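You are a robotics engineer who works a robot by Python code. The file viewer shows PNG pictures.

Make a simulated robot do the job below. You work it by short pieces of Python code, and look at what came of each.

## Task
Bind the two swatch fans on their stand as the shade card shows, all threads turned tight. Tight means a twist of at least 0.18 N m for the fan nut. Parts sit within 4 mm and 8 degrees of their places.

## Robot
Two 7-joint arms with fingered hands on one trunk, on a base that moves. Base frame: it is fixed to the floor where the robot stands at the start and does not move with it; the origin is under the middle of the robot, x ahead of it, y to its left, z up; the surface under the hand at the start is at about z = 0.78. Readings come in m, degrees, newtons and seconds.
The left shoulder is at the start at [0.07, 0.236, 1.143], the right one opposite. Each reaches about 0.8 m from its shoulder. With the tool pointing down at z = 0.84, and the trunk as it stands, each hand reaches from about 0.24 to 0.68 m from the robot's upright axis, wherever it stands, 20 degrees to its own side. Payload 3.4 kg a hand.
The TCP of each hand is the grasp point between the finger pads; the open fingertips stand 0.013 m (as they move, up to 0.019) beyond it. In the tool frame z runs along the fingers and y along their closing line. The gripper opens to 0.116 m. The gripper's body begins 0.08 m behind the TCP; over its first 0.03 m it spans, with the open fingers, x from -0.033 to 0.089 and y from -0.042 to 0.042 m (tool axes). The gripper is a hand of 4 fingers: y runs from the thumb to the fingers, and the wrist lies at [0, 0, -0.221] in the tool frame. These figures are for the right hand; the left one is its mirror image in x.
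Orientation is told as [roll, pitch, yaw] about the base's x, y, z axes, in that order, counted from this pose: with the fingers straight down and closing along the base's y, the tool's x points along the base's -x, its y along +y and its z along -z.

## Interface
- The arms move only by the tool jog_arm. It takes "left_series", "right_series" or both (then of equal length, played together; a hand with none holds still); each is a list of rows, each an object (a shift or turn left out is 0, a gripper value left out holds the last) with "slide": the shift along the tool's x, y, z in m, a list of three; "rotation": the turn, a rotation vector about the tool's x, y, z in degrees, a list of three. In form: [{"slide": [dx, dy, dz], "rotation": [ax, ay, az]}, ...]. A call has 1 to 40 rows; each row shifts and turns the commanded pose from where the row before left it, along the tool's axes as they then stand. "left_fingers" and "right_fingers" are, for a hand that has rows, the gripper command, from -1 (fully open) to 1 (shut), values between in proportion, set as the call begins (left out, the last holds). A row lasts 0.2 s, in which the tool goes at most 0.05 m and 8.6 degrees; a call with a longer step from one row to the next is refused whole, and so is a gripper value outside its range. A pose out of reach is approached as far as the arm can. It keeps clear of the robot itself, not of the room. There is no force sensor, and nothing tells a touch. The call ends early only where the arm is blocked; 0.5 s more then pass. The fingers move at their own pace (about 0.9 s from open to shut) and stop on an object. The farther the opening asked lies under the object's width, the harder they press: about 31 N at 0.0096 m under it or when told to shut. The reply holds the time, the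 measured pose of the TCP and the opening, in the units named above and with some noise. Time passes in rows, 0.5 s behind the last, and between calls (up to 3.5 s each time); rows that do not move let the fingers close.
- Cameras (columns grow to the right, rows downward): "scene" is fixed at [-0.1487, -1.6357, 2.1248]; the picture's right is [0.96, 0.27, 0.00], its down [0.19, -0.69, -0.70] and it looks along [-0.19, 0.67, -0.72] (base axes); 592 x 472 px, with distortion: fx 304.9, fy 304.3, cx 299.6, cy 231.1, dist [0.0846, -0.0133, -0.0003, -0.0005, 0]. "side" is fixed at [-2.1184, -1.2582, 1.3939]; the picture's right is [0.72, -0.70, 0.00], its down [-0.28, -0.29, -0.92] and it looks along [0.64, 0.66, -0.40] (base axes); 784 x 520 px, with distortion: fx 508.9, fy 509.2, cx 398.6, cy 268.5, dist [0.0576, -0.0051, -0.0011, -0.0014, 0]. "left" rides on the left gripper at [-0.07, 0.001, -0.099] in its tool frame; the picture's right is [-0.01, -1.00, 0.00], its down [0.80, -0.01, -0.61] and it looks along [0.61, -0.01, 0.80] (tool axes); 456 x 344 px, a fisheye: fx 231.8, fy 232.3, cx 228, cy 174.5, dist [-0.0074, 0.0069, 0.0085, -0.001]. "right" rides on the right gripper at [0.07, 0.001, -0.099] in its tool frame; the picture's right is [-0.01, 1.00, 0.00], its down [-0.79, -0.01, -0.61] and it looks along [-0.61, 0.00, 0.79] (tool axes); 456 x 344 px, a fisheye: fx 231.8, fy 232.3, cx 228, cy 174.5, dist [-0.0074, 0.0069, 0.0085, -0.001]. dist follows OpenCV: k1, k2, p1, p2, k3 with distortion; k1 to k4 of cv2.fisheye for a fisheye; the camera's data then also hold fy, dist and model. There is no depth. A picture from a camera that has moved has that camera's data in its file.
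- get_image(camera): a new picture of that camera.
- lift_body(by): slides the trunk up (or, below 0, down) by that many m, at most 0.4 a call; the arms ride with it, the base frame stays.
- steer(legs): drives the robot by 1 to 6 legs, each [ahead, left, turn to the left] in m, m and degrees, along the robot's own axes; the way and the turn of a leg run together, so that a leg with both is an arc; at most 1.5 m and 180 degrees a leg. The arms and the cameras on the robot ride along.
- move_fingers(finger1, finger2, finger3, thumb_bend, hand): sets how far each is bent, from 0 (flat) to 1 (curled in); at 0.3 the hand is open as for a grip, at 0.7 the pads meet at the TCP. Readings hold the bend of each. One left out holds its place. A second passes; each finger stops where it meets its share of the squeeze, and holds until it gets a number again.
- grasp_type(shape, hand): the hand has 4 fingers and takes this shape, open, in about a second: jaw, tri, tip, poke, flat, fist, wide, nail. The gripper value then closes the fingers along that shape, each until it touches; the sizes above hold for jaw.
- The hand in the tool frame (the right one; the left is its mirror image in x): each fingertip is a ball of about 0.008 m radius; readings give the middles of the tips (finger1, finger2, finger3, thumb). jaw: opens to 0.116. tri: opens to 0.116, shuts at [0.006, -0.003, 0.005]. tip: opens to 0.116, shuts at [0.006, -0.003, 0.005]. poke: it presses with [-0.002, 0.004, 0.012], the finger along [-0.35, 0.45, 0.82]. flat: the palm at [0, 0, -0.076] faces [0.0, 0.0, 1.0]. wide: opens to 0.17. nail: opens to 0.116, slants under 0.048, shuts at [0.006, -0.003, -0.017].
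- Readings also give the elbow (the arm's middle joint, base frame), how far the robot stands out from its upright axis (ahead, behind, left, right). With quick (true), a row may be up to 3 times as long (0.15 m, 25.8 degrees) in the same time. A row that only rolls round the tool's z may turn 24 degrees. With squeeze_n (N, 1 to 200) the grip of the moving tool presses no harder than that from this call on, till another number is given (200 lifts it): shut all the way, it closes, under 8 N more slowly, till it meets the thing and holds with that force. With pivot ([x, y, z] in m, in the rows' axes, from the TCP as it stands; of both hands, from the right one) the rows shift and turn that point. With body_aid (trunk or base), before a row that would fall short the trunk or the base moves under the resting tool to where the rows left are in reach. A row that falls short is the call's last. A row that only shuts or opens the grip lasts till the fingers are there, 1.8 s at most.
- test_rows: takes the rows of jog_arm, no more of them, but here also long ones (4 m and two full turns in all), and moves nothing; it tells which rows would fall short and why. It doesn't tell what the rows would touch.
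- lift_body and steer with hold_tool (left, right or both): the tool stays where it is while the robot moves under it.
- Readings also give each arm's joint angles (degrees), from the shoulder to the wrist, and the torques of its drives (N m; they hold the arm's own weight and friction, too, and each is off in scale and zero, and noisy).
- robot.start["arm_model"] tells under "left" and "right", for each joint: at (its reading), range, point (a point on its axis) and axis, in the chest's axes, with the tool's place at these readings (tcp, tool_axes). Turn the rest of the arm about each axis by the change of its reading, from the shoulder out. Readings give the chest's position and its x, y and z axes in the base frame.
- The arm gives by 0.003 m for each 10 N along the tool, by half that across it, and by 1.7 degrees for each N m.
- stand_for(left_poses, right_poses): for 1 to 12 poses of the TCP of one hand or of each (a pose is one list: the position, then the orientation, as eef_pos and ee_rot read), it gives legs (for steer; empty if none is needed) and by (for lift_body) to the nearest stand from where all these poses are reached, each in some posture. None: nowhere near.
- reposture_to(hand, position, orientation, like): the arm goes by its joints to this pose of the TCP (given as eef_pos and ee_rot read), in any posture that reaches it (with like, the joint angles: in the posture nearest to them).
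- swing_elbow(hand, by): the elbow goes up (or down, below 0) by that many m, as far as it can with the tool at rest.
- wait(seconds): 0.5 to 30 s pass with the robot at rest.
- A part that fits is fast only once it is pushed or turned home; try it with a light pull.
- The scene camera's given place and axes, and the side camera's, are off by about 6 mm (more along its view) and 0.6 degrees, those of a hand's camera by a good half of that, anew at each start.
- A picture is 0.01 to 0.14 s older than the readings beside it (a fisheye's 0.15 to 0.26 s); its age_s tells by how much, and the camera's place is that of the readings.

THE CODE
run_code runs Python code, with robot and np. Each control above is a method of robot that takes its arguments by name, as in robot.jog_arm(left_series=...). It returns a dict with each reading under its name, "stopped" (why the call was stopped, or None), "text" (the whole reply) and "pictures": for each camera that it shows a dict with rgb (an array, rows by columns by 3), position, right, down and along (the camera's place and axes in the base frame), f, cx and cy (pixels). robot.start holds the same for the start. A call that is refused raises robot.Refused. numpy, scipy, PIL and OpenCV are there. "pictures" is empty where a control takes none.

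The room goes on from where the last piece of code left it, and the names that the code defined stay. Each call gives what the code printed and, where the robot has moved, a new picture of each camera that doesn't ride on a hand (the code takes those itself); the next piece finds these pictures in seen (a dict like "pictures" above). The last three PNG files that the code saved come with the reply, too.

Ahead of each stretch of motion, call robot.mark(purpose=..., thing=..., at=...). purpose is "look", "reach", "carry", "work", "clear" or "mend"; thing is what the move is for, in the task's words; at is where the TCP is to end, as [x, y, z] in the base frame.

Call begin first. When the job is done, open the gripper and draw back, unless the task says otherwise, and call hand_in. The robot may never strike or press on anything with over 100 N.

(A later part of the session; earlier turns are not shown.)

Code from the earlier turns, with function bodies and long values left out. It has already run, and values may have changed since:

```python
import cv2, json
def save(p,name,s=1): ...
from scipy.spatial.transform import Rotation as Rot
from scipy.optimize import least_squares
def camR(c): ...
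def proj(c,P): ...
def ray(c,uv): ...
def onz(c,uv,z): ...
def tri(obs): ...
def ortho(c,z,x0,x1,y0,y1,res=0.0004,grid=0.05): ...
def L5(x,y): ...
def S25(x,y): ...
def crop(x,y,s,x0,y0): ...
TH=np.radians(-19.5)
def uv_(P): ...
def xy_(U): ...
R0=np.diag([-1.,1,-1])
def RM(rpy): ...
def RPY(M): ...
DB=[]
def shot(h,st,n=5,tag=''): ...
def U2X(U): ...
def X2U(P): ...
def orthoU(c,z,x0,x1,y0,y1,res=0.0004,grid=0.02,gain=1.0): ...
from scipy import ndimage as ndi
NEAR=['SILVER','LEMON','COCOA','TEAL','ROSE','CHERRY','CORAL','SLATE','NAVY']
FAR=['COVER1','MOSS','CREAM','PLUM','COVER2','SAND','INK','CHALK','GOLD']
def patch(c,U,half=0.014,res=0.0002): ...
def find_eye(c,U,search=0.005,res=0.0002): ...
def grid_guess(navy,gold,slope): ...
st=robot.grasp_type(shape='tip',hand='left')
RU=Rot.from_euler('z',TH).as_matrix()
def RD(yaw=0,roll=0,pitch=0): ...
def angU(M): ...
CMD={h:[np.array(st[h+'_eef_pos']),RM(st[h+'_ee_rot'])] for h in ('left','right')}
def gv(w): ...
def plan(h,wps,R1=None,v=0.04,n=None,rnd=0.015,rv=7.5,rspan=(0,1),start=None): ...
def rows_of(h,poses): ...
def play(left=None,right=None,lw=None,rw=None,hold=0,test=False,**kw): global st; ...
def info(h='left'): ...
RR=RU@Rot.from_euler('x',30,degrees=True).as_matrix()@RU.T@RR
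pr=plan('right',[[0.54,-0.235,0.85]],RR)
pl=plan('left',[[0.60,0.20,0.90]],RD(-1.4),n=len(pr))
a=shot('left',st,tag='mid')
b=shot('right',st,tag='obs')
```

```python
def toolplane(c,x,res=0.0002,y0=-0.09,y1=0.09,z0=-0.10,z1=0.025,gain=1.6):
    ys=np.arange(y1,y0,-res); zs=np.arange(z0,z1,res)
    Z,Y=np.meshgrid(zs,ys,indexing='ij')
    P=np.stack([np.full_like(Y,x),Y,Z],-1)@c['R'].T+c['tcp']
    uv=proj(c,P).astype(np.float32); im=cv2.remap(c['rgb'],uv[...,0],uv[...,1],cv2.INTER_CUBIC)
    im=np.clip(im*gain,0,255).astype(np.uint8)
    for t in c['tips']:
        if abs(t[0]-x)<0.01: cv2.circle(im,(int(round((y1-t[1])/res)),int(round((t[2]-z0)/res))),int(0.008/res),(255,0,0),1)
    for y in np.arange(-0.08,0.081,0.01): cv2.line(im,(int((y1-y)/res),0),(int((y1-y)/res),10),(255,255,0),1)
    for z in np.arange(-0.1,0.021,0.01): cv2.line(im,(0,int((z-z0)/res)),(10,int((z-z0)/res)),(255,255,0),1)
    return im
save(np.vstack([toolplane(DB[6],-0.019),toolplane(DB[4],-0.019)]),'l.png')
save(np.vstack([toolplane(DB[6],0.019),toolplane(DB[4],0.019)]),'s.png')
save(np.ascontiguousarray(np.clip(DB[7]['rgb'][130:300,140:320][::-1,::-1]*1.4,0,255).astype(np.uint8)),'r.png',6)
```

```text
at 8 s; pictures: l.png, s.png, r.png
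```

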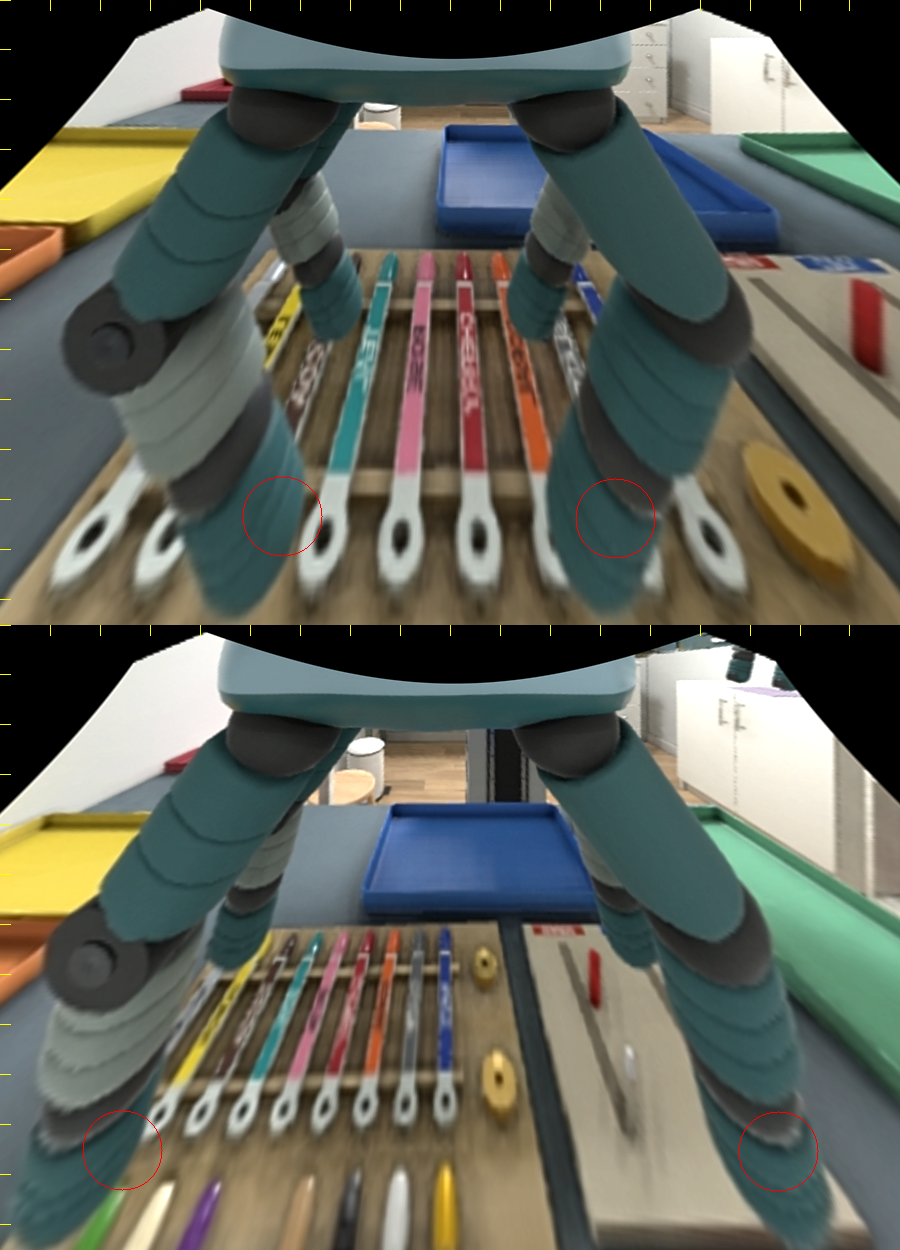

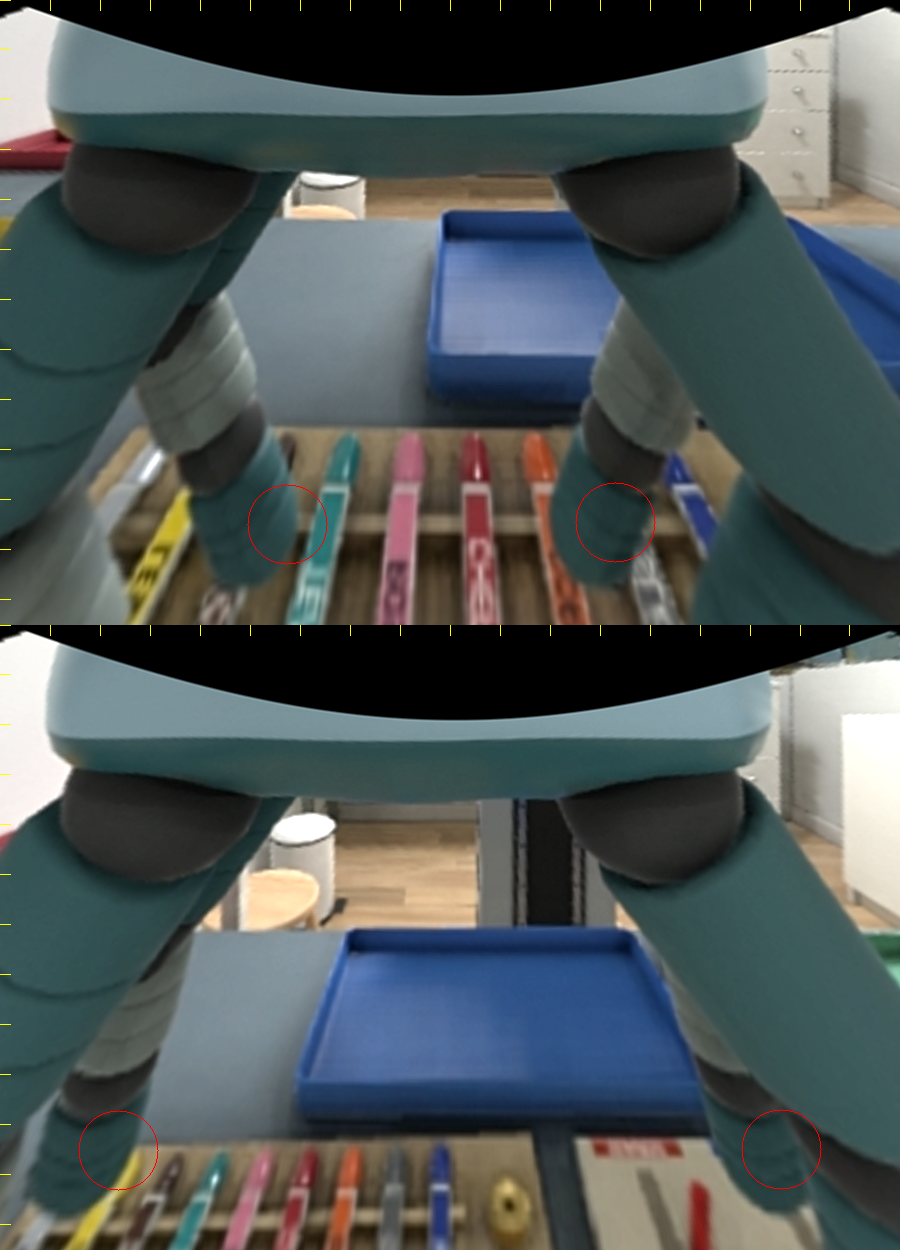

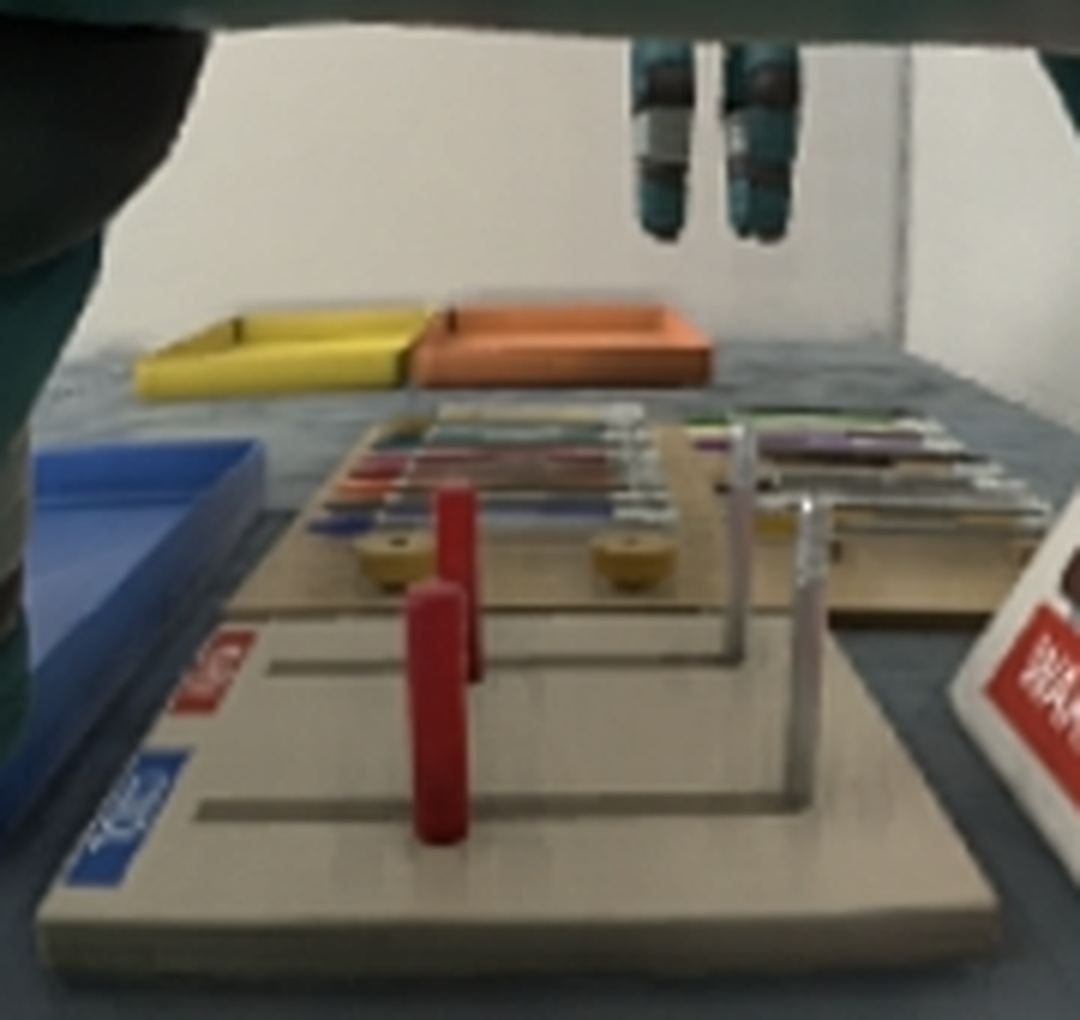

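```python
OBS={}
for k,G,names in [(4,grid_guess((0.570,0.103),(0.712,0.099),0.0007),NEAR[1:]+[n for n in FAR if 'COVER' not in n]),(5,grid_guess((0.571,0.099),(0.711,0.095),0.0005),NEAR[3:]+['CHALK','INK']),(6,grid_guess((0.571,0.099),(0.711,0.095),0.0007),['SILVER','TEAL','ROSE','CHERRY','NAVY'])]:
    for n in names:
        Q,px,sc=find_eye(DB[k],G[n],0.006); print(k,n,Q,round(float(sc)))
        if sc>25: OBS[(k,n)]=px
for c in (DB[4],DB[6],DB[5],DB[7]):
    print(c['R'].T@(c['position']-c['tcp']), (c['R'].T@camR(c)).T.round(4).tolist())
save(orthoU(DB[6],0.789,0.44,0.70,-0.06,0.36,0.0003,gain=1.3),'l.png')
```

```text
4 LEMON [0.5718 0.3139 0.787 ] 62
4 COCOA [0.5709 0.284  0.787 ] 57
4 TEAL [0.5702 0.254  0.787 ] 62
4 ROSE [0.5696 0.2239 0.787 ] 55
4 CHERRY [0.5687 0.194  0.787 ] 56
4 CORAL [0.5678 0.1638 0.787 ] 53
4 SLATE [0.5673 0.1338 0.787 ] 50
4 NAVY [0.5661 0.1036 0.787 ] 50
4 MOSS [0.7133 0.3105 0.787 ] 88
4 CREAM [0.7126 0.2803 0.787 ] 88
4 PLUM [0.7118 0.2503 0.787 ] 82
4 SAND [0.7104 0.1902 0.787 ] 85
4 INK [0.7097 0.1601 0.787 ] 75
4 CHALK [0.7089 0.1299 0.787 ] 67
4 GOLD [0.7083 0.0998 0.787 ] 66
5 TEAL [0.5735 0.2488 0.787 ] 38
5 ROSE [0.5728 0.2194 0.787 ] 35
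5 CHERRY [0.5724 0.1895 0.787 ] 44
5 CORAL [0.5719 0.16   0.787 ] 45
5 SLATE [0.5712 0.13   0.787 ] 46
5 NAVY [0.5705 0.1004 0.787 ] 42
5 CHALK [0.7116 0.1262 0.787 ] 50
5 INK [0.712  0.1554 0.787 ] 35
6 SILVER [0.5706 0.3442 0.787 ] 0
6 TEAL [0.5685 0.2514 0.787 ] 0
6 ROSE [0.5678 0.2204 0.787 ] 0
6 CHERRY [0.5671 0.1894 0.787 ] 0
6 NAVY [0.565  0.0966 0.787 ] 0
[-0.0706 -0.0002 -0.0983] [[-0.0077, -1.0, -0.0], [0.7944, -0.0061, -0.6073], [0.6073, -0.0047, 0.7944]]
[-0.07    0.0003 -0.0982] [[-0.0089, -1.0, 0.0006], [0.7947, -0.0074, -0.607], [0.607, -0.0049, 0.7947]]
[ 0.0687 -0.0004 -0.0985] [[-0.0086, 1.0, 0.0001], [-0.7955, -0.0068, -0.606], [-0.6059, -0.0053, 0.7955]]
[ 0.0721 -0.0001 -0.0995] [[-0.0068, 1.0, 0.0006], [-0.7944, -0.0051, -0.6073], [-0.6073, -0.0046, 0.7945]]
at 8 s; pictures: l.png
```

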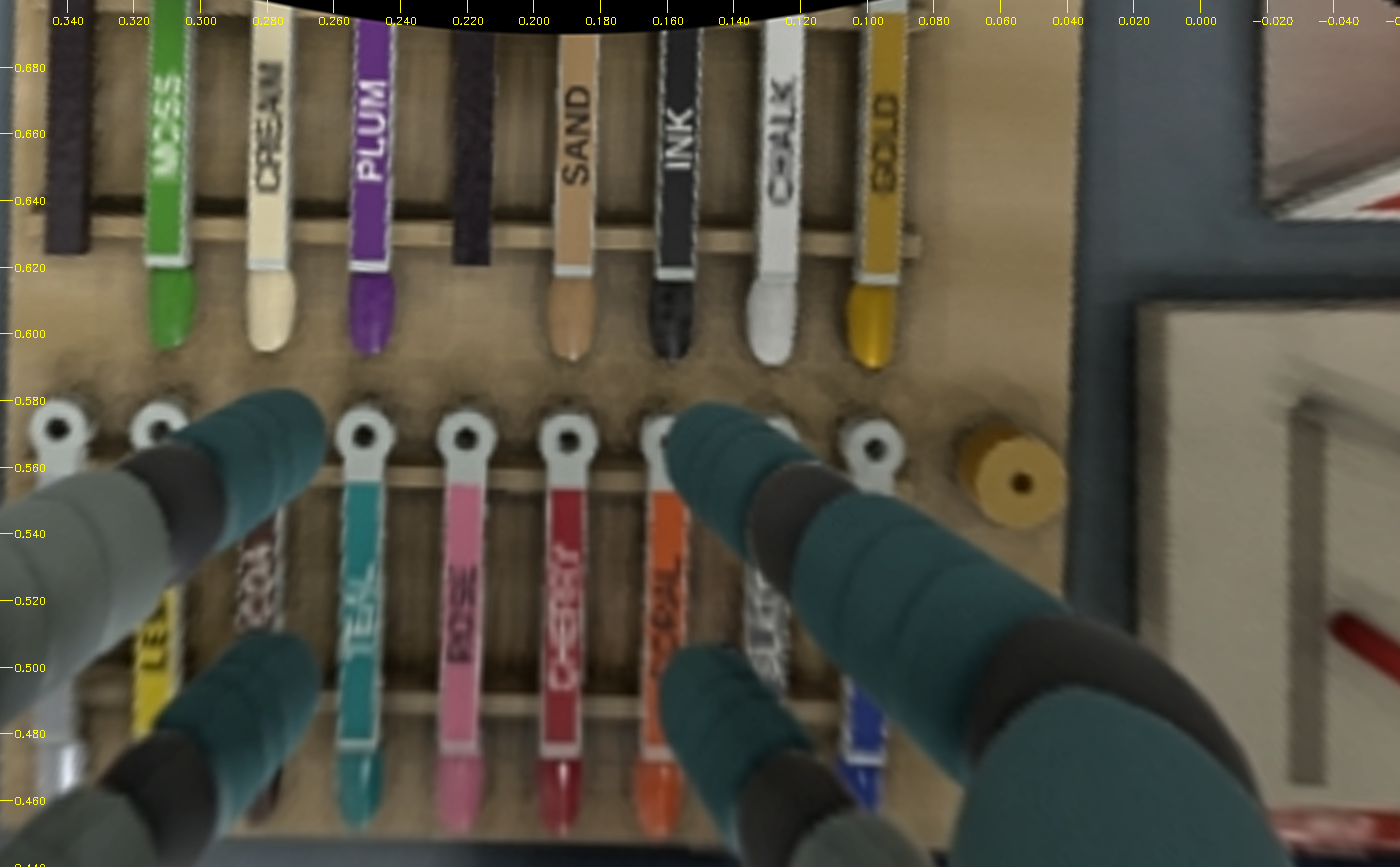

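```python
robot.mark(purpose='reach',thing='COCOA swatch',at=list(map(float,U2X([0.505,0.281,0.80]))))
play(plan('left',[[0.506,0.281,0.835]],RD(-1.4)),lw=0.018,hold=3); info(); print(st['left_fingertips'])
a=shot('left',st,tag='hover'); b=shot('right',st,tag='obs'); save(a,'l.png',2.5)
save(orthoU(a,0.792,0.44,0.62,0.16,0.40,0.0002,gain=1.3),'s.png')
save(np.vstack([toolplane(a,-0.019),toolplane(a,0.019)]),'r.png')
```

```text
t 9.9 left U [0.5037 0.2816 0.8358] ang [ 0.  -0.2 -1.6] err mm [-2.3  0.6  0.8] w 0.0185 bend [0.64, 0.64, 0.64, 0.64]
[[-0.0185, 0.0164, 0.0044], [0.0192, 0.017, 0.0052], [0.0195, -0.0165, 0.0046], [-0.0191, -0.0171, 0.0033]]
at 10 s; pictures: scene, side, l.png, s.png, r.png
```

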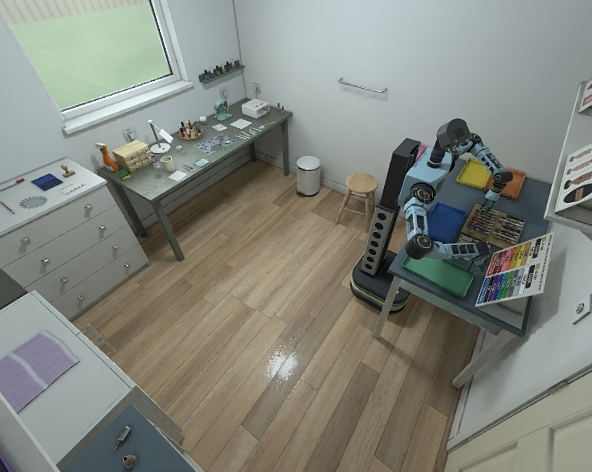

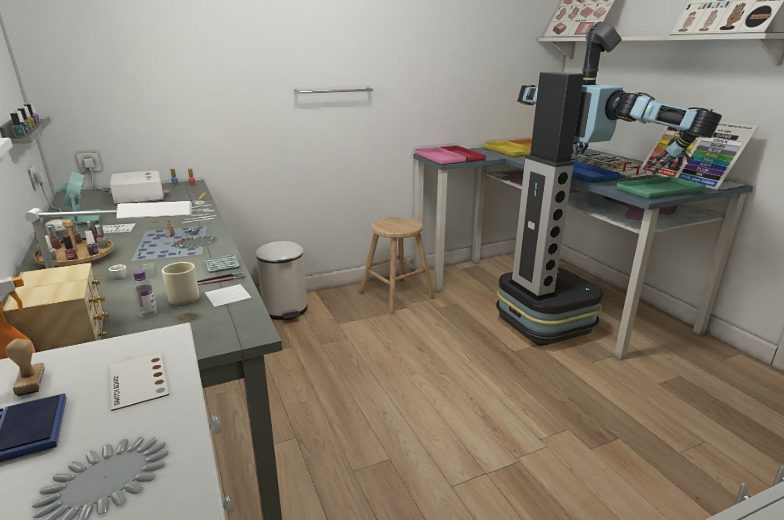

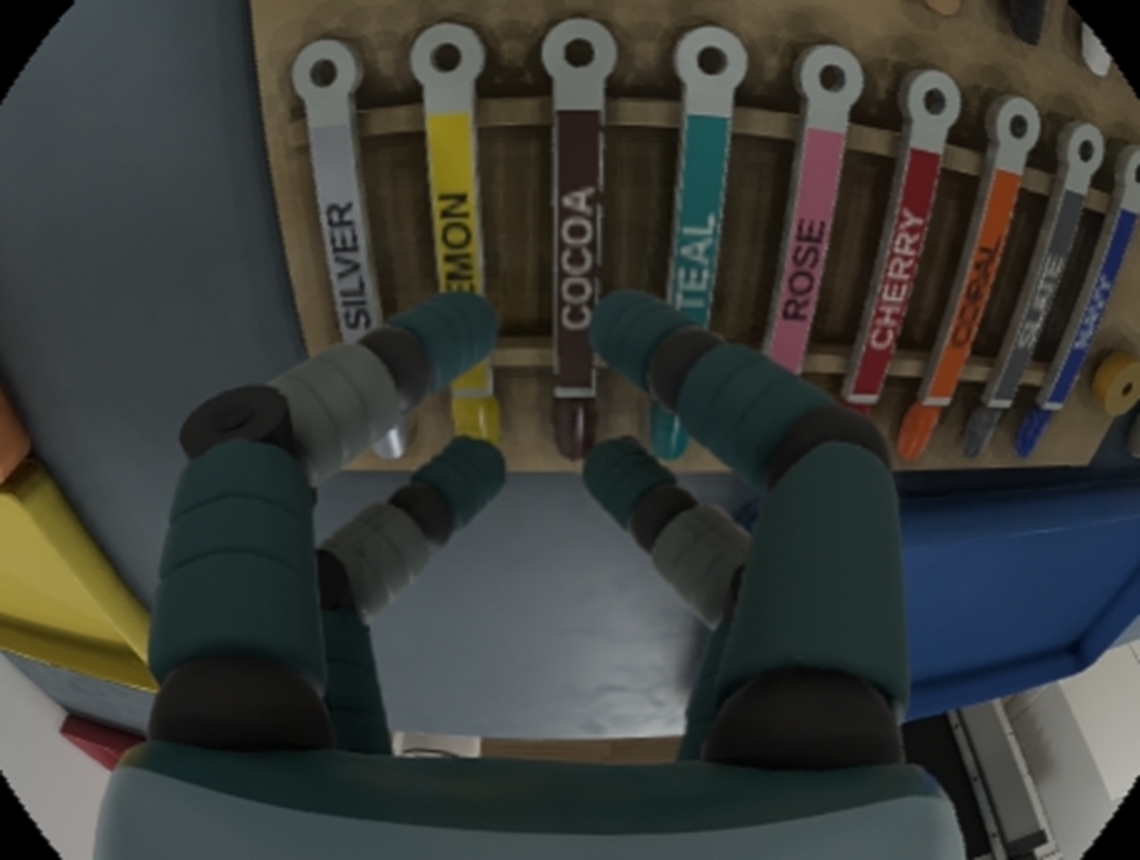

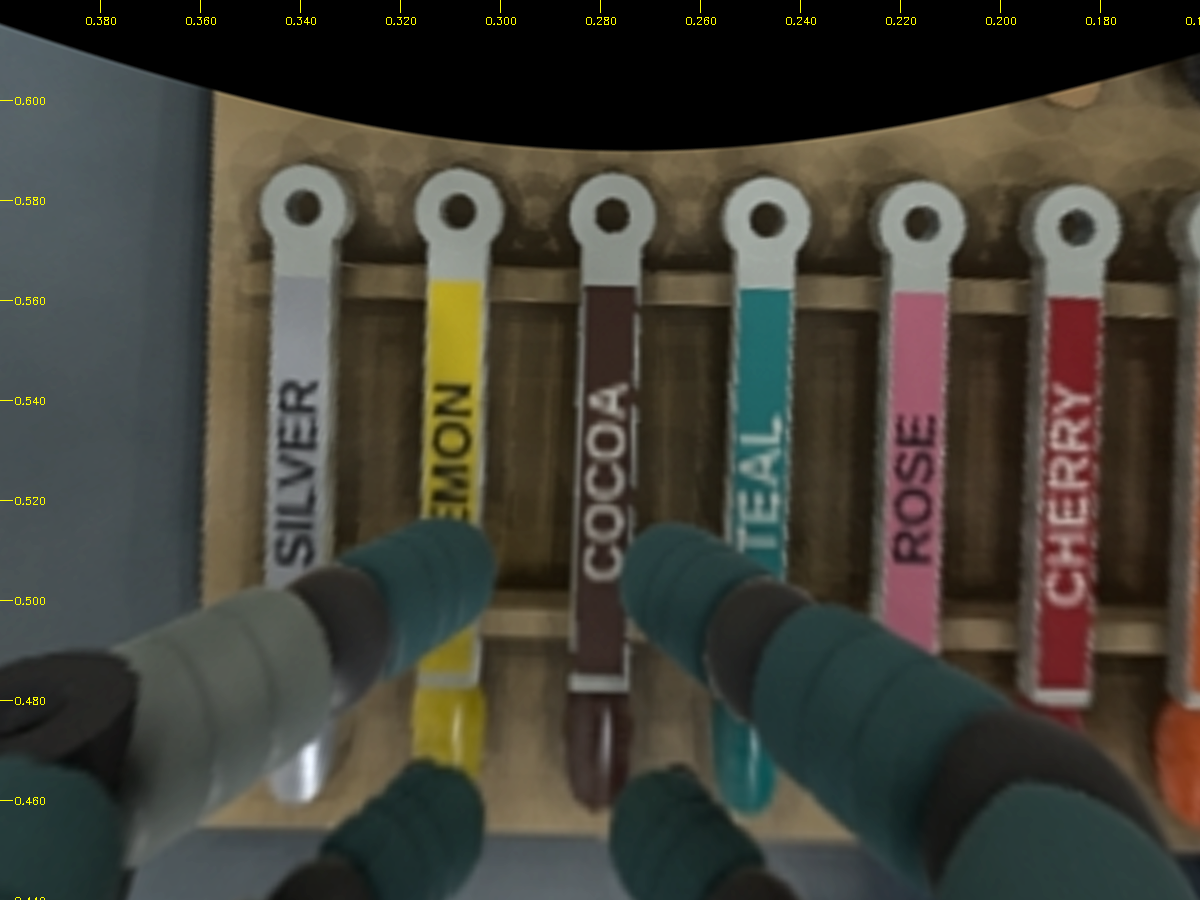

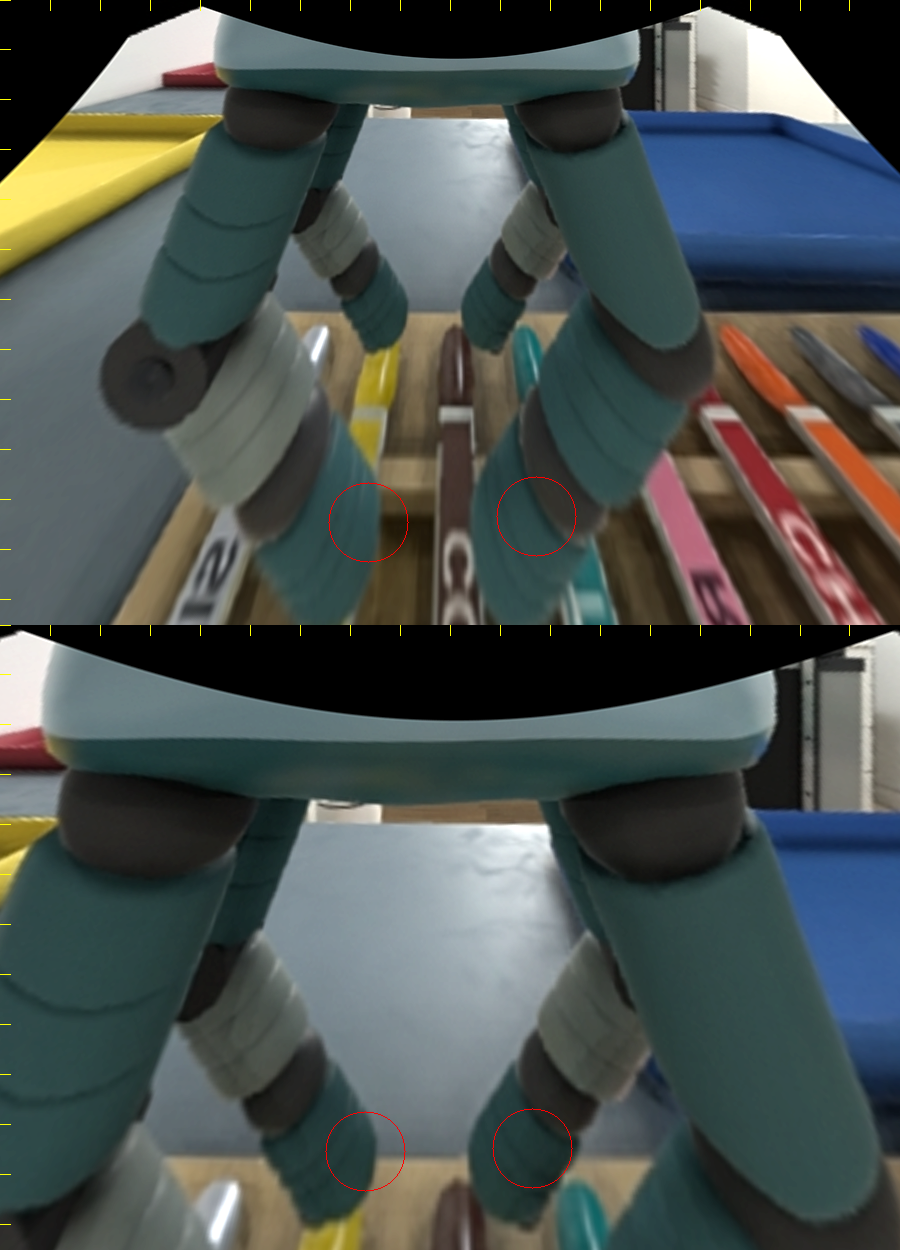

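```python
def find_eye(c,U,search=0.005,res=0.0002,rh=0.0033):
    im,n=patch(c,U,0.008+search,res); g=np.ascontiguousarray(im.mean(-1),dtype=np.float32)
    m=int(round(0.008/res)); yy,xx=np.mgrid[-m:m+1,-m:m+1]*res; r=np.hypot(xx,yy)
    hole=np.clip((rh-r)/0.001+.5,0,1); ring=np.clip((r-rh-0.0003)/0.001+.5,0,1)*np.clip((0.0072-r)/0.001+.5,0,1)
    T=(ring/ring.sum()-hole/hole.sum()).astype(np.float32)
    S=cv2.matchTemplate(g,T,cv2.TM_CCORR)
    i,j=np.unravel_index(S.argmax(),S.shape); k=(S.shape[0]-1)/2; sc=S[i,j]
    if 0<i<S.shape[0]-1 and 0<j<S.shape[1]-1:
        di=0.5*(S[i-1,j]-S[i+1,j])/(S[i-1,j]-2*S[i,j]+S[i+1,j]); dj=0.5*(S[i,j-1]-S[i,j+1])/(S[i,j-1]-2*S[i,j]+S[i,j+1])
    else: di=dj=0; sc=0
    Q=np.array([U[0]-(i+di-k)*res,U[1]-(j+dj-k)*res,U[2]])
    return Q,proj(c,U2X(Q)),sc
def reproj_z(c,U,z2): return X2U(onz(c,proj(c,U2X(U)),z2))
# label features (top face): start and end of the coloured label, found by colour edges
def label_pts(c,eyeU,yaw=-1.4,z=0.8):
    d=np.array([np.cos(np.radians(yaw)),np.sin(np.radians(yaw)),0]); n=np.array([-d[1],d[0],0])
    e=np.array([eyeU[0],eyeU[1],z]); res=0.0002
    s=np.arange(0.012,-0.125,-res); t=np.arange(0.012,-0.0121,-res)
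    P=e+s[:,None,None]*d+t[None,:,None]*n
    uv=proj(c,U2X(P)).astype(np.float32)
    return cv2.remap(c['rgb'],uv[...,0],uv[...,1],cv2.INTER_CUBIC)
EY={}
for k,z,items in [(6,0.789,{'SILVER':(0.5715,0.3425),'TEAL':(0.5692,0.2508),'ROSE':(0.5685,0.2202),'CHERRY':(0.5678,0.1895),'NAVY':(0.5653,0.0975)}),
            (8,0.792,{n:(0.5786-0.0008*i,0.3395-0.031*i) for i,n in enumerate(NEAR[:8])})]:
    for n,p in items.items():
        Q,px,sc=find_eye(DB[k],np.array([*p,z]),0.003); print(k,n,Q,round(float(sc)))
        if sc>25: OBS[(k,n)]=px
for k,G,names in [(0,grid_guess((0.574,0.094),(0.717,0.089),0.0007),NEAR+['CHALK','GOLD']),(1,grid_guess((0.575,0.094),(0.717,0.089),0.0007),NEAR[4:]+['GOLD','CHALK'])]:
    for n in names:
        Q,px,sc=find_eye(DB[k],G[n]);
        if sc>25: OBS[(k,n)]=px
ims=[label_pts(DB[8],X2U(onz(DB[8],OBS[(8,n)],0.8))) for n in NEAR[:8]]
save(np.hstack(ims),'s.png',1.5)
```

```text
6 SILVER [0.5714 0.3428 0.789 ] 88
6 TEAL [0.5692 0.2509 0.789 ] 84
6 ROSE [0.5684 0.2202 0.789 ] 79
6 CHERRY [0.5677 0.1894 0.789 ] 73
6 NAVY [0.5652 0.0975 0.789 ] 63
8 SILVER [0.5785 0.3394 0.792 ] 74
8 LEMON [0.5777 0.3083 0.792 ] 79
8 COCOA [0.5769 0.2776 0.792 ] 78
8 TEAL [0.5761 0.2467 0.792 ] 90
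8 ROSE [0.5754 0.2158 0.792 ] 80
8 CHERRY [0.5745 0.1847 0.792 ] 77
8 CORAL [0.5737 0.1537 0.792 ] 75
8 SLATE [0.5729 0.1227 0.792 ] 74
at 10 s; pictures: s.png
```

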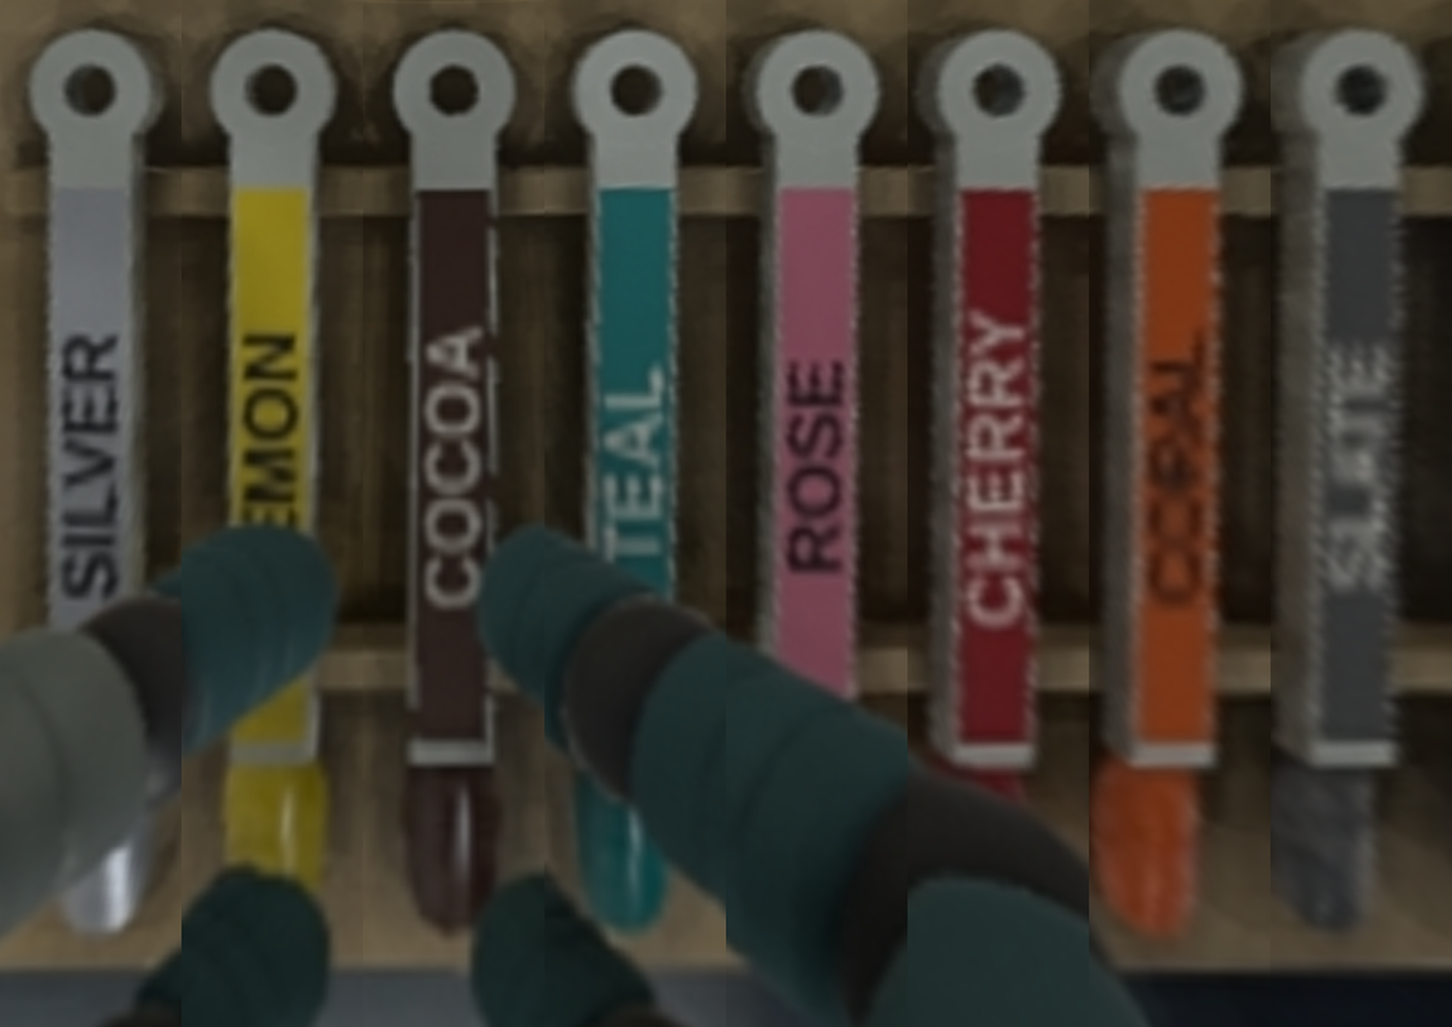

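```python
def find_band(c,U,search=0.004,res=0.0002):
    im,n=patch(c,U,0.009+search,res); g=np.ascontiguousarray(im.min(-1),dtype=np.float32)
    m=int(round(0.009/res)); yy,xx=np.mgrid[-m:m+1,-m:m+1]*res
    bar=np.clip((0.0014-abs(yy))/0.0008+.5,0,1)*np.clip((0.0055-abs(xx))/0.0008+.5,0,1)
    box=((abs(yy)<0.0045)&(abs(xx)<0.0089))*(1-bar)
    S=cv2.matchTemplate(g,(bar/bar.sum()-box/box.sum()).astype(np.float32),cv2.TM_CCORR)
    i,j=np.unravel_index(S.argmax(),S.shape); k=(S.shape[0]-1)/2; sc=S[i,j]
    if 0<i<S.shape[0]-1 and 0<j<S.shape[1]-1:
        di=0.5*(S[i-1,j]-S[i+1,j])/(S[i-1,j]-2*S[i,j]+S[i+1,j]); dj=0.5*(S[i,j-1]-S[i,j+1])/(S[i,j-1]-2*S[i,j]+S[i,j+1])
    else: di=dj=0; sc=0
    Q=np.array([U[0]-(i+di-k)*res,U[1]-(j+dj-k)*res,U[2]])
    return Q,proj(c,U2X(Q)),sc
DARK=['COCOA','TEAL','CHERRY','CORAL','SLATE','NAVY','MOSS','PLUM','INK','GOLD']
for (k,n),px in list(OBS.items()):
    if n in DARK and k in (0,4,6,8):
        e=X2U(onz(DB[k],px,0.80)); Q,p2,sc=find_band(DB[k],e+[-0.0875,0.002,0])
        print(k,n,(Q-e)[:2]*1000,round(float(sc)))
        if sc>25: OBS[(k,n+'_b')]=p2
for n,p in {'MOSS':(0.622,0.310),'PLUM':(0.6205,0.249),'INK':(0.618,0.158),'GOLD':(0.6165,0.097)}.items():
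    Q,p2,sc=find_band(DB[6],reproj_z(DB[6],np.array([*p,0.789]),0.8)); print(n,Q,sc)
    if sc>25: OBS[(6,n+'_b')]=p2
ims=[]
for k in (4,6,8):
    c=DB[k]; row=[]
    for t in c['tips']:
        px=proj(c,c['R']@(t+[0,0.005,0])+c['tcp']); x,y=np.round(px).astype(int)
        row.append(cv2.resize(np.clip(c['rgb'][y-28:y+28,x-28:x+28]*2.0,0,255).astype(np.uint8),None,fx=6,fy=6,interpolation=cv2.INTER_CUBIC))
    ims.append(np.hstack(row))
save(np.vstack(ims),'s.png')
```

```text
4 COCOA [-87.3582   1.7707] 34
4 TEAL [-86.6152   1.2082] 27
4 CHERRY [-87.9021   1.87  ] 30
4 CORAL [-86.966    1.4676] 30
4 SLATE [-88.5452   2.0968] 22
4 NAVY [-88.0176   2.6692] 37
4 MOSS [-87.7688   1.7736] 47
4 PLUM [-87.9423   2.4865] 48
4 INK [-88.1078   1.8777] 57
4 GOLD [-88.3097   2.3455] 37
6 TEAL [-87.4525   2.0943] 33
6 CHERRY [-87.767    2.5239] 41
6 NAVY [-87.8602   2.7243] 41
8 COCOA [-88.2858   2.3889] 50
8 TEAL [-87.1  -2. ] 0
8 CHERRY [-88.5297   2.9582] 58
8 CORAL [-88.5787   3.2032] 60
8 SLATE [-88.3536   3.2348] 56
0 COCOA [-88.5945   2.455 ] 72
0 TEAL [-88.4537   2.5749] 55
0 CHERRY [-88.3982   2.6025] 54
0 CORAL [-88.3128   3.1343] 51
0 SLATE [-88.1355   3.2776] 42
0 NAVY [-88.2529   3.5205] 49
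0 GOLD [-89.1103   4.0097] 49
MOSS [0.6243 0.3043 0.8   ] 67.63925
PLUM [0.6228 0.2467 0.8   ] 77.99012
INK [0.6206 0.1596 0.8   ] 68.14577
GOLD [0.6192 0.1021 0.8   ] 56.568222
at 10 s; pictures: s.png
```

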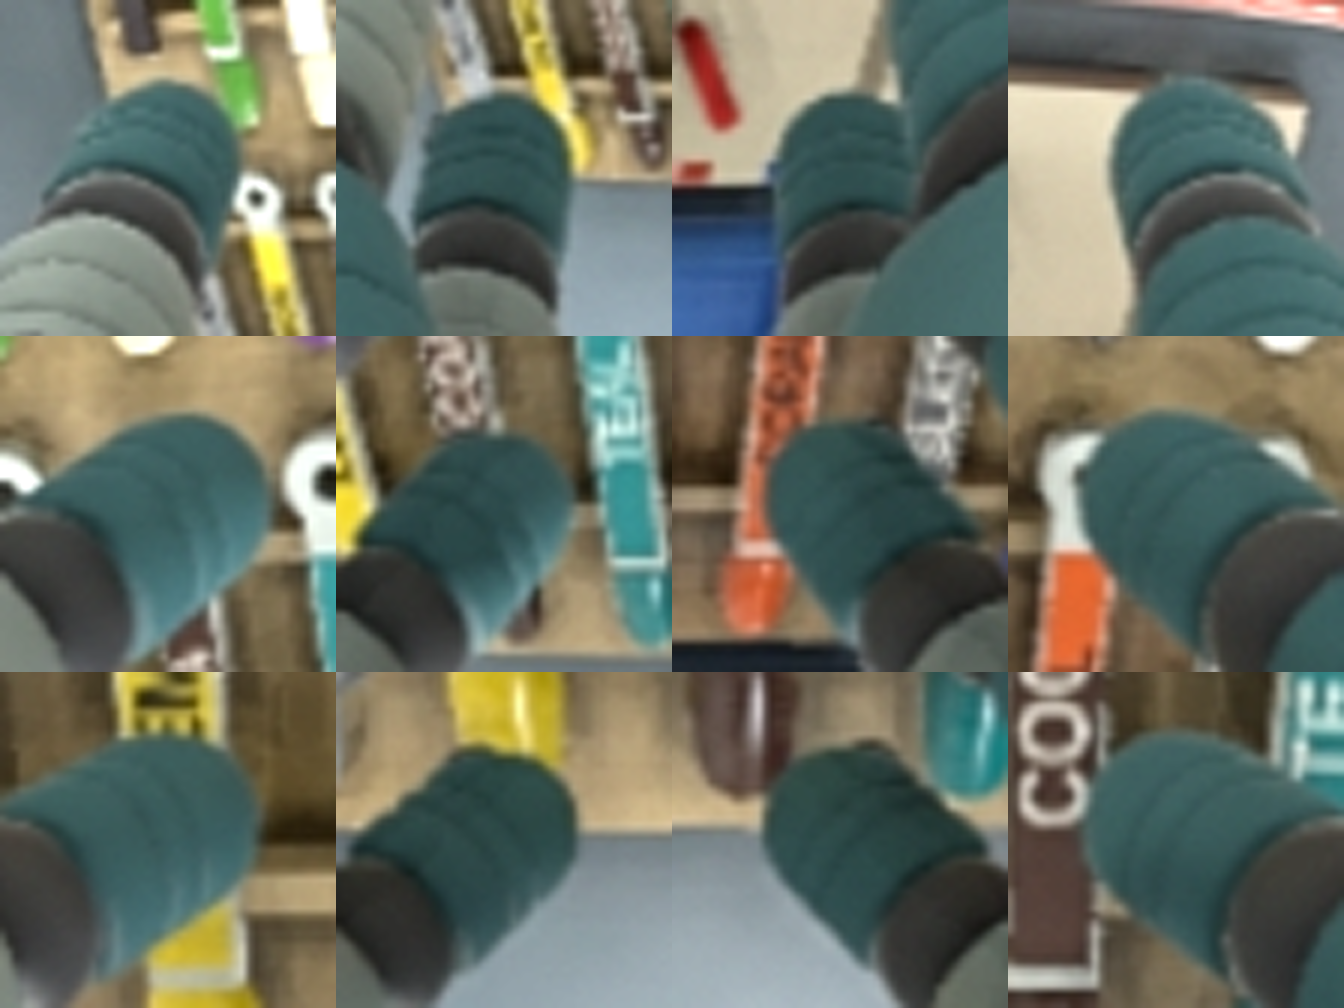

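```python
NOM={}
for h,ks in (('left',[0,4,6,8]),('right',[1,5,7])):
    NOM[h]=Rot.from_matrix([DB[k]['R'].T@camR(DB[k]) for k in ks]).mean().as_matrix()
NP={'left':np.array([-0.07,0.0005,-0.099]),'right':np.array([0.07,0.0005,-0.099])}
def samp(img,uv): 
    return np.stack([ndi.map_coordinates(img[...,i].astype(float),[uv[...,1],uv[...,0]],order=1,mode='nearest') for i in range(3)],-1)
def tip_edges(c,cpx,rpx,angs):
    pts=[]
    for a in np.radians(angs):
        d=np.array([np.cos(a),-np.sin(a)]); s=np.arange(rpx-5,rpx+5,0.25)
        col=samp(c['rgb'],cpx+s[:,None]*d); ref=col[:4].mean(0)
        dist=np.linalg.norm(col-ref,axis=1); 
        f=(col[:,1]+col[:,2])/2-col[:,0]; 
        i0=np.argmax(dist>12)
        if dist.max()<25 or i0==0: continue
        g=np.linalg.norm(np.gradient(ndi.gaussian_filter1d(col,2,axis=0),axis=0),axis=1)
        lo=max(i0-2,1); hi=min(i0+9,len(s)-1); i=lo+g[lo:hi].argmax()
        pts.append(cpx+s[i]*d)
    return np.array(pts)
man={4:[(172,147,66),(502,160,65),(850,158,64),(1183,146,67)],6:[(193,490,76),(507,500,66),(835,492,67),(1160,488,77)],8:[(183,815,77),(511,821,66),(830,818,66),(1161,811,78)]}
FE=[]; ims=[]
for r_,k in enumerate((4,6,8)):
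    c=DB[k]; row=[]
    for i,t in enumerate(c['tips']):
        px=proj(c,c['R']@(t+[0,0.005,0])+c['tcp']); x,y=np.round(px).astype(int)
        mx,my,mr=man[k][i]; cp=np.array([(mx-336*i+.5)/6-.5+x-28,(my-336*r_+.5)/6-.5+y-28])
        angs=np.arange(-10,95 if k!=4 else 125,6); angs=angs if t[1]>0 else 180-angs
        E=tip_edges(c,cp,mr/6,angs); FE.append((k,i,E))
        im=cv2.resize(np.clip(c['rgb'][y-28:y+28,x-28:x+28]*2.0,0,255).astype(np.uint8),None,fx=6,fy=6,interpolation=cv2.INTER_CUBIC)
        for e in E: cv2.circle(im,(int((e[0]-x+28+.5)*6),int((e[1]-y+28+.5)*6)),2,(255,0,0),-1)
        row.append(im)
    ims.append(np.hstack(row))
save(np.vstack(ims),'s.png')
def camray(c,uv):
    k=dict(c); k['right'],k['down'],k['along']=np.eye(3); return np.array([ray(k,u) for u in uv])
def mkcam(c,p,M):
    k=dict(c); k['position']=p; k['right'],k['down'],k['along']=M.T; return k
def tool_prior(c):
    h=c['hand']; Rc=camR(c)@NOM[h].T; pc=c['position']-Rc@NP[h]
    return (pc+c['tcp'])/2,Rot.from_matrix([Rc,c['R']]).mean().as_matrix()
def BA(OBS,FE,free_pose=(0,1),verbose=True,flat=lambda n:n.split('_')[0] in NEAR+FAR,init={}):
    views=sorted({k for k,n in OBS}); cnt={}
    for k,n in OBS: cnt[n]=cnt.get(n,0)+1
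    names=sorted(cnt); P0=[]
    for n in names:
        ob=[(DB[k],px) for (k,m),px in OBS.items() if m==n]
        P0.append(init[n] if n in init else X2U(onz(*ob[0],0.8)))
    pri={k:tool_prior(DB[k]) for k in views}
    FR=[(k,i,camray(DB[k],E)) for k,i,E in FE if len(E)]
    def unpack(x):
        HE={h:(NP[h]+x[o:o+3],Rot.from_rotvec(x[o+3:o+6]).as_matrix()@NOM[h]) for h,o in (('left',0),('right',6))}
        T={}
        for j,k in enumerate(views):
            d=x[14+6*j:20+6*j]; T[k]=(pri[k][0]+d[:3],Rot.from_rotvec(d[3:]).as_matrix()@pri[k][1])
        P=x[14+6*len(views):].reshape(-1,3)
        C={k:mkcam(DB[k],T[k][0]+T[k][1]@HE[DB[k]['hand']][0],T[k][1]@HE[DB[k]['hand']][1]) for k in views}
        return HE,T,C,dict(zip(names,P))
    byv={k:[n for (kk,n) in OBS if kk==k] for k in views}
    def res(x,parts=False):
        HE,T,C,P=unpack(x); r=[]
        for k in views: r.append(((proj(C[k],U2X(np.array([P[n] for n in byv[k]])))-np.array([OBS[(k,n)] for n in byv[k]]))/0.2).ravel())
        f=[]
        for k,i,V in FR:
            p,M=HE[DB[k]['hand']]; b=M.T@(DB[k]['tips'][i]-p); d=np.linalg.norm(b)
            f.append((np.arccos(V@b/d)-np.arcsin(x[13]/d))*d/0.0005/np.sqrt(len(V)/2))
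        if parts: return r,f
        r+=f
        r.append(np.array([(P[n][2]-x[12])/0.0002 for n in names if flat(n)]))
        r.append(x[:12]/np.tile([.004]*3+[.007]*3,2)); r.append([(x[13]-0.008)/0.0005])
        for j,k in enumerate(views):
            s=[.01,.01,.001,.002,.002,.01] if k in free_pose else [.0007]*3+[.0015]*3
            r.append(x[14+6*j:20+6*j]/s)
        return np.concatenate(r)
    x0=np.r_[np.zeros(12),0.8,0.008,np.zeros(6*len(views)),np.ravel(P0)]
    s=least_squares(res,x0,loss='soft_l1',f_scale=1.5,x_scale=0.001); x=s.x
    HE,T,C,P=unpack(x); sd=np.sqrt(np.diag(np.linalg.pinv(s.jac.T@s.jac)))
    if verbose:
        print('HE left',x[:3]*1000,np.degrees(x[3:6]),'sd',sd[:3]*1000,np.degrees(sd[3:6])); print('HE right',x[6:9]*1000,np.degrees(x[9:12])); print('ztop',x[12],sd[12],'ball',x[13])
        r,f=res(x,True)
        for j,k in enumerate(views): print(k,'rms px %.2f'%(0.2*np.sqrt(np.mean(r[j]**2))),(x[14+6*j:17+6*j]*1000).round(1),np.degrees(x[17+6*j:20+6*j]).round(2),X2U(T[k][0]))
    return HE,T,C,P,x[12]
HE,T,C,PT,ZT=BA(OBS,FE)
for n in NEAR+FAR:
    if n in PT: print(n,PT[n],(PT[n+'_b']-PT[n])*1000 if n+'_b' in PT else '')
```

```text
HE left [ 0.0297 -5.8841  2.7376] [-0.0833  0.4782 -0.0393] sd [0.4329 0.3009 0.7081] [0.0979 0.1219 0.1467]
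HE right [-0.5964  4.6955  1.4241] [-0.2012 -0.1852  0.1257]
ztop 0.798032751768815 0.0010602339649570945 ball 0.008131916808045115
0 rms px 0.07 [-0.7  1.5  0.2] [-0.    0.04  0.06] [0.4788 0.3372 1.0434]
1 rms px 0.08 [0.5 2.9 0. ] [-0.   -0.01  0.09] [ 0.4402 -0.0549  1.1045]
4 rms px 0.10 [-0.2 -0.3 -0.1] [ 0.    0.03 -0.02] [0.6922 0.0987 1.0428]
5 rms px 0.05 [ 0.   0.1 -0.1] [ 0.   -0.01 -0.01] [ 0.5234 -0.2592  1.1047]
6 rms px 0.05 [ 1.1  0.2 -0. ] [-0.02 -0.02 -0.01] [0.5992 0.2005 0.899 ]
8 rms px 0.03 [-0.7  0.   0.1] [ 0.03 -0.02  0.04] [0.5038 0.2811 0.8356]
SILVER [0.5755 0.3304 0.7981] 
LEMON [0.5748 0.3012 0.798 ] 
COCOA [0.5741 0.2723 0.798 ] [-88.4874   2.1961  -0.0469]
TEAL [0.5734 0.2432 0.798 ] [-88.2706   2.1579  -0.0727]
ROSE [0.5727 0.2141 0.798 ] 
CHERRY [0.572 0.185 0.798] [-88.5626   2.2974   0.0131]
CORAL [0.5713 0.156  0.7981] [-88.5618   2.2004  -0.1456]
SLATE [0.5706 0.1269 0.798 ] [-88.3287   2.3554   0.0247]
NAVY [0.5698 0.0977 0.7981] [-88.535    2.5079  -0.013 ]
MOSS [0.7118 0.2974 0.798 ] [-88.2194   1.9924  -0.0046]
CREAM [0.7111 0.2683 0.798 ] 
PLUM [0.7104 0.2393 0.798 ] [-88.3346   2.4419   0.0084]
SAND [0.7091 0.1814 0.798 ] 
INK [0.7084 0.1523 0.798 ] [-88.5161   2.2447  -0.0184]
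CHALK [0.7076 0.1233 0.7981] 
GOLD [0.7071 0.0942 0.798 ] [-88.5989   2.8283  -0.0799]
at 10 s; pictures: s.png
```

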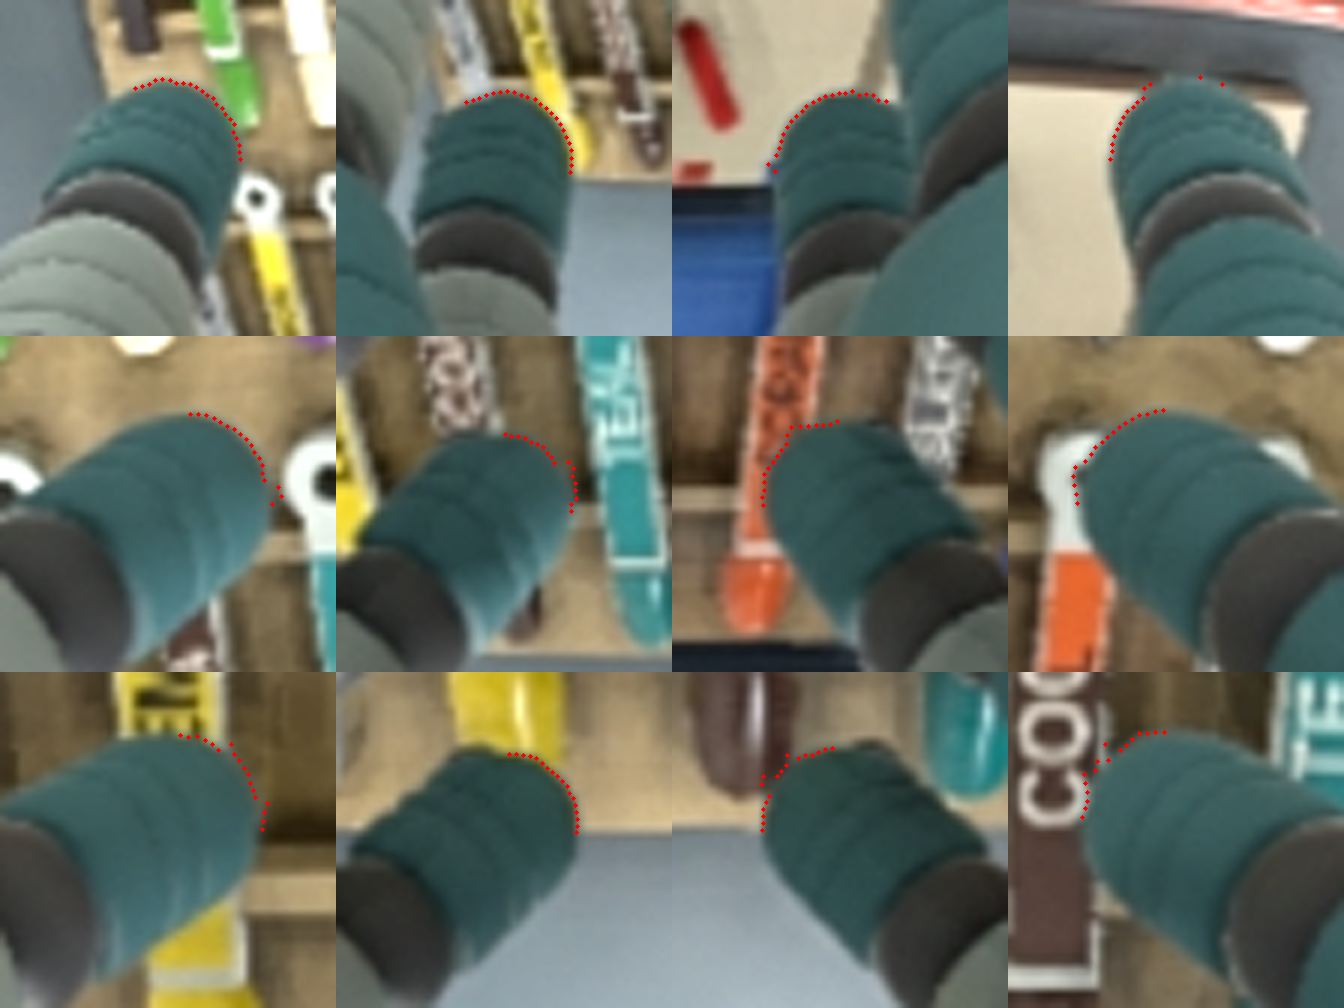

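```python
def calcam(c):
    p,M=tool_prior(c); h=c['hand']; return mkcam(c,p+M@HE[h][0],M@HE[h][1])
C[7]=calcam(DB[7]); C[9]=calcam(DB[9])
def zoom(c,x0,x1,y0,y1,s=8,gain=1.4,step=10):
    im=cv2.resize(np.clip(c['rgb'][y0:y1,x0:x1]*gain,0,255).astype(np.uint8),None,fx=s,fy=s,interpolation=cv2.INTER_CUBIC)
    for x in range(-(-x0//step)*step,x1,step):
        X=int((x-x0+.5)*s); cv2.line(im,(X,0),(X,8),(255,255,0),1); cv2.putText(im,str(x),(X-10,20),0,0.35,(255,255,0),1)
    for y in range(-(-y0//step)*step,y1,step):
        Y=int((y-y0+.5)*s); cv2.line(im,(0,Y),(8,Y),(255,255,0),1); cv2.putText(im,str(y),(10,Y+4),0,0.35,(255,255,0),1)
    return im
save(orthoU(C[8],0.793,0.45,0.59,0.19,0.36,0.00015,grid=0.01,gain=1.5),'l.png')
save(zoom(DB[7],150,320,130,245,8),'r.png')
save(np.hstack([orthoU(C[4],0.79,0.44,0.63,-0.16,0.09,0.0004,gain=1.3),orthoU(C[5],0.79,0.44,0.63,-0.16,0.09,0.0004,gain=1.3)]),'s.png')
```

```text
at 10 s; pictures: l.png, r.png, s.png
```

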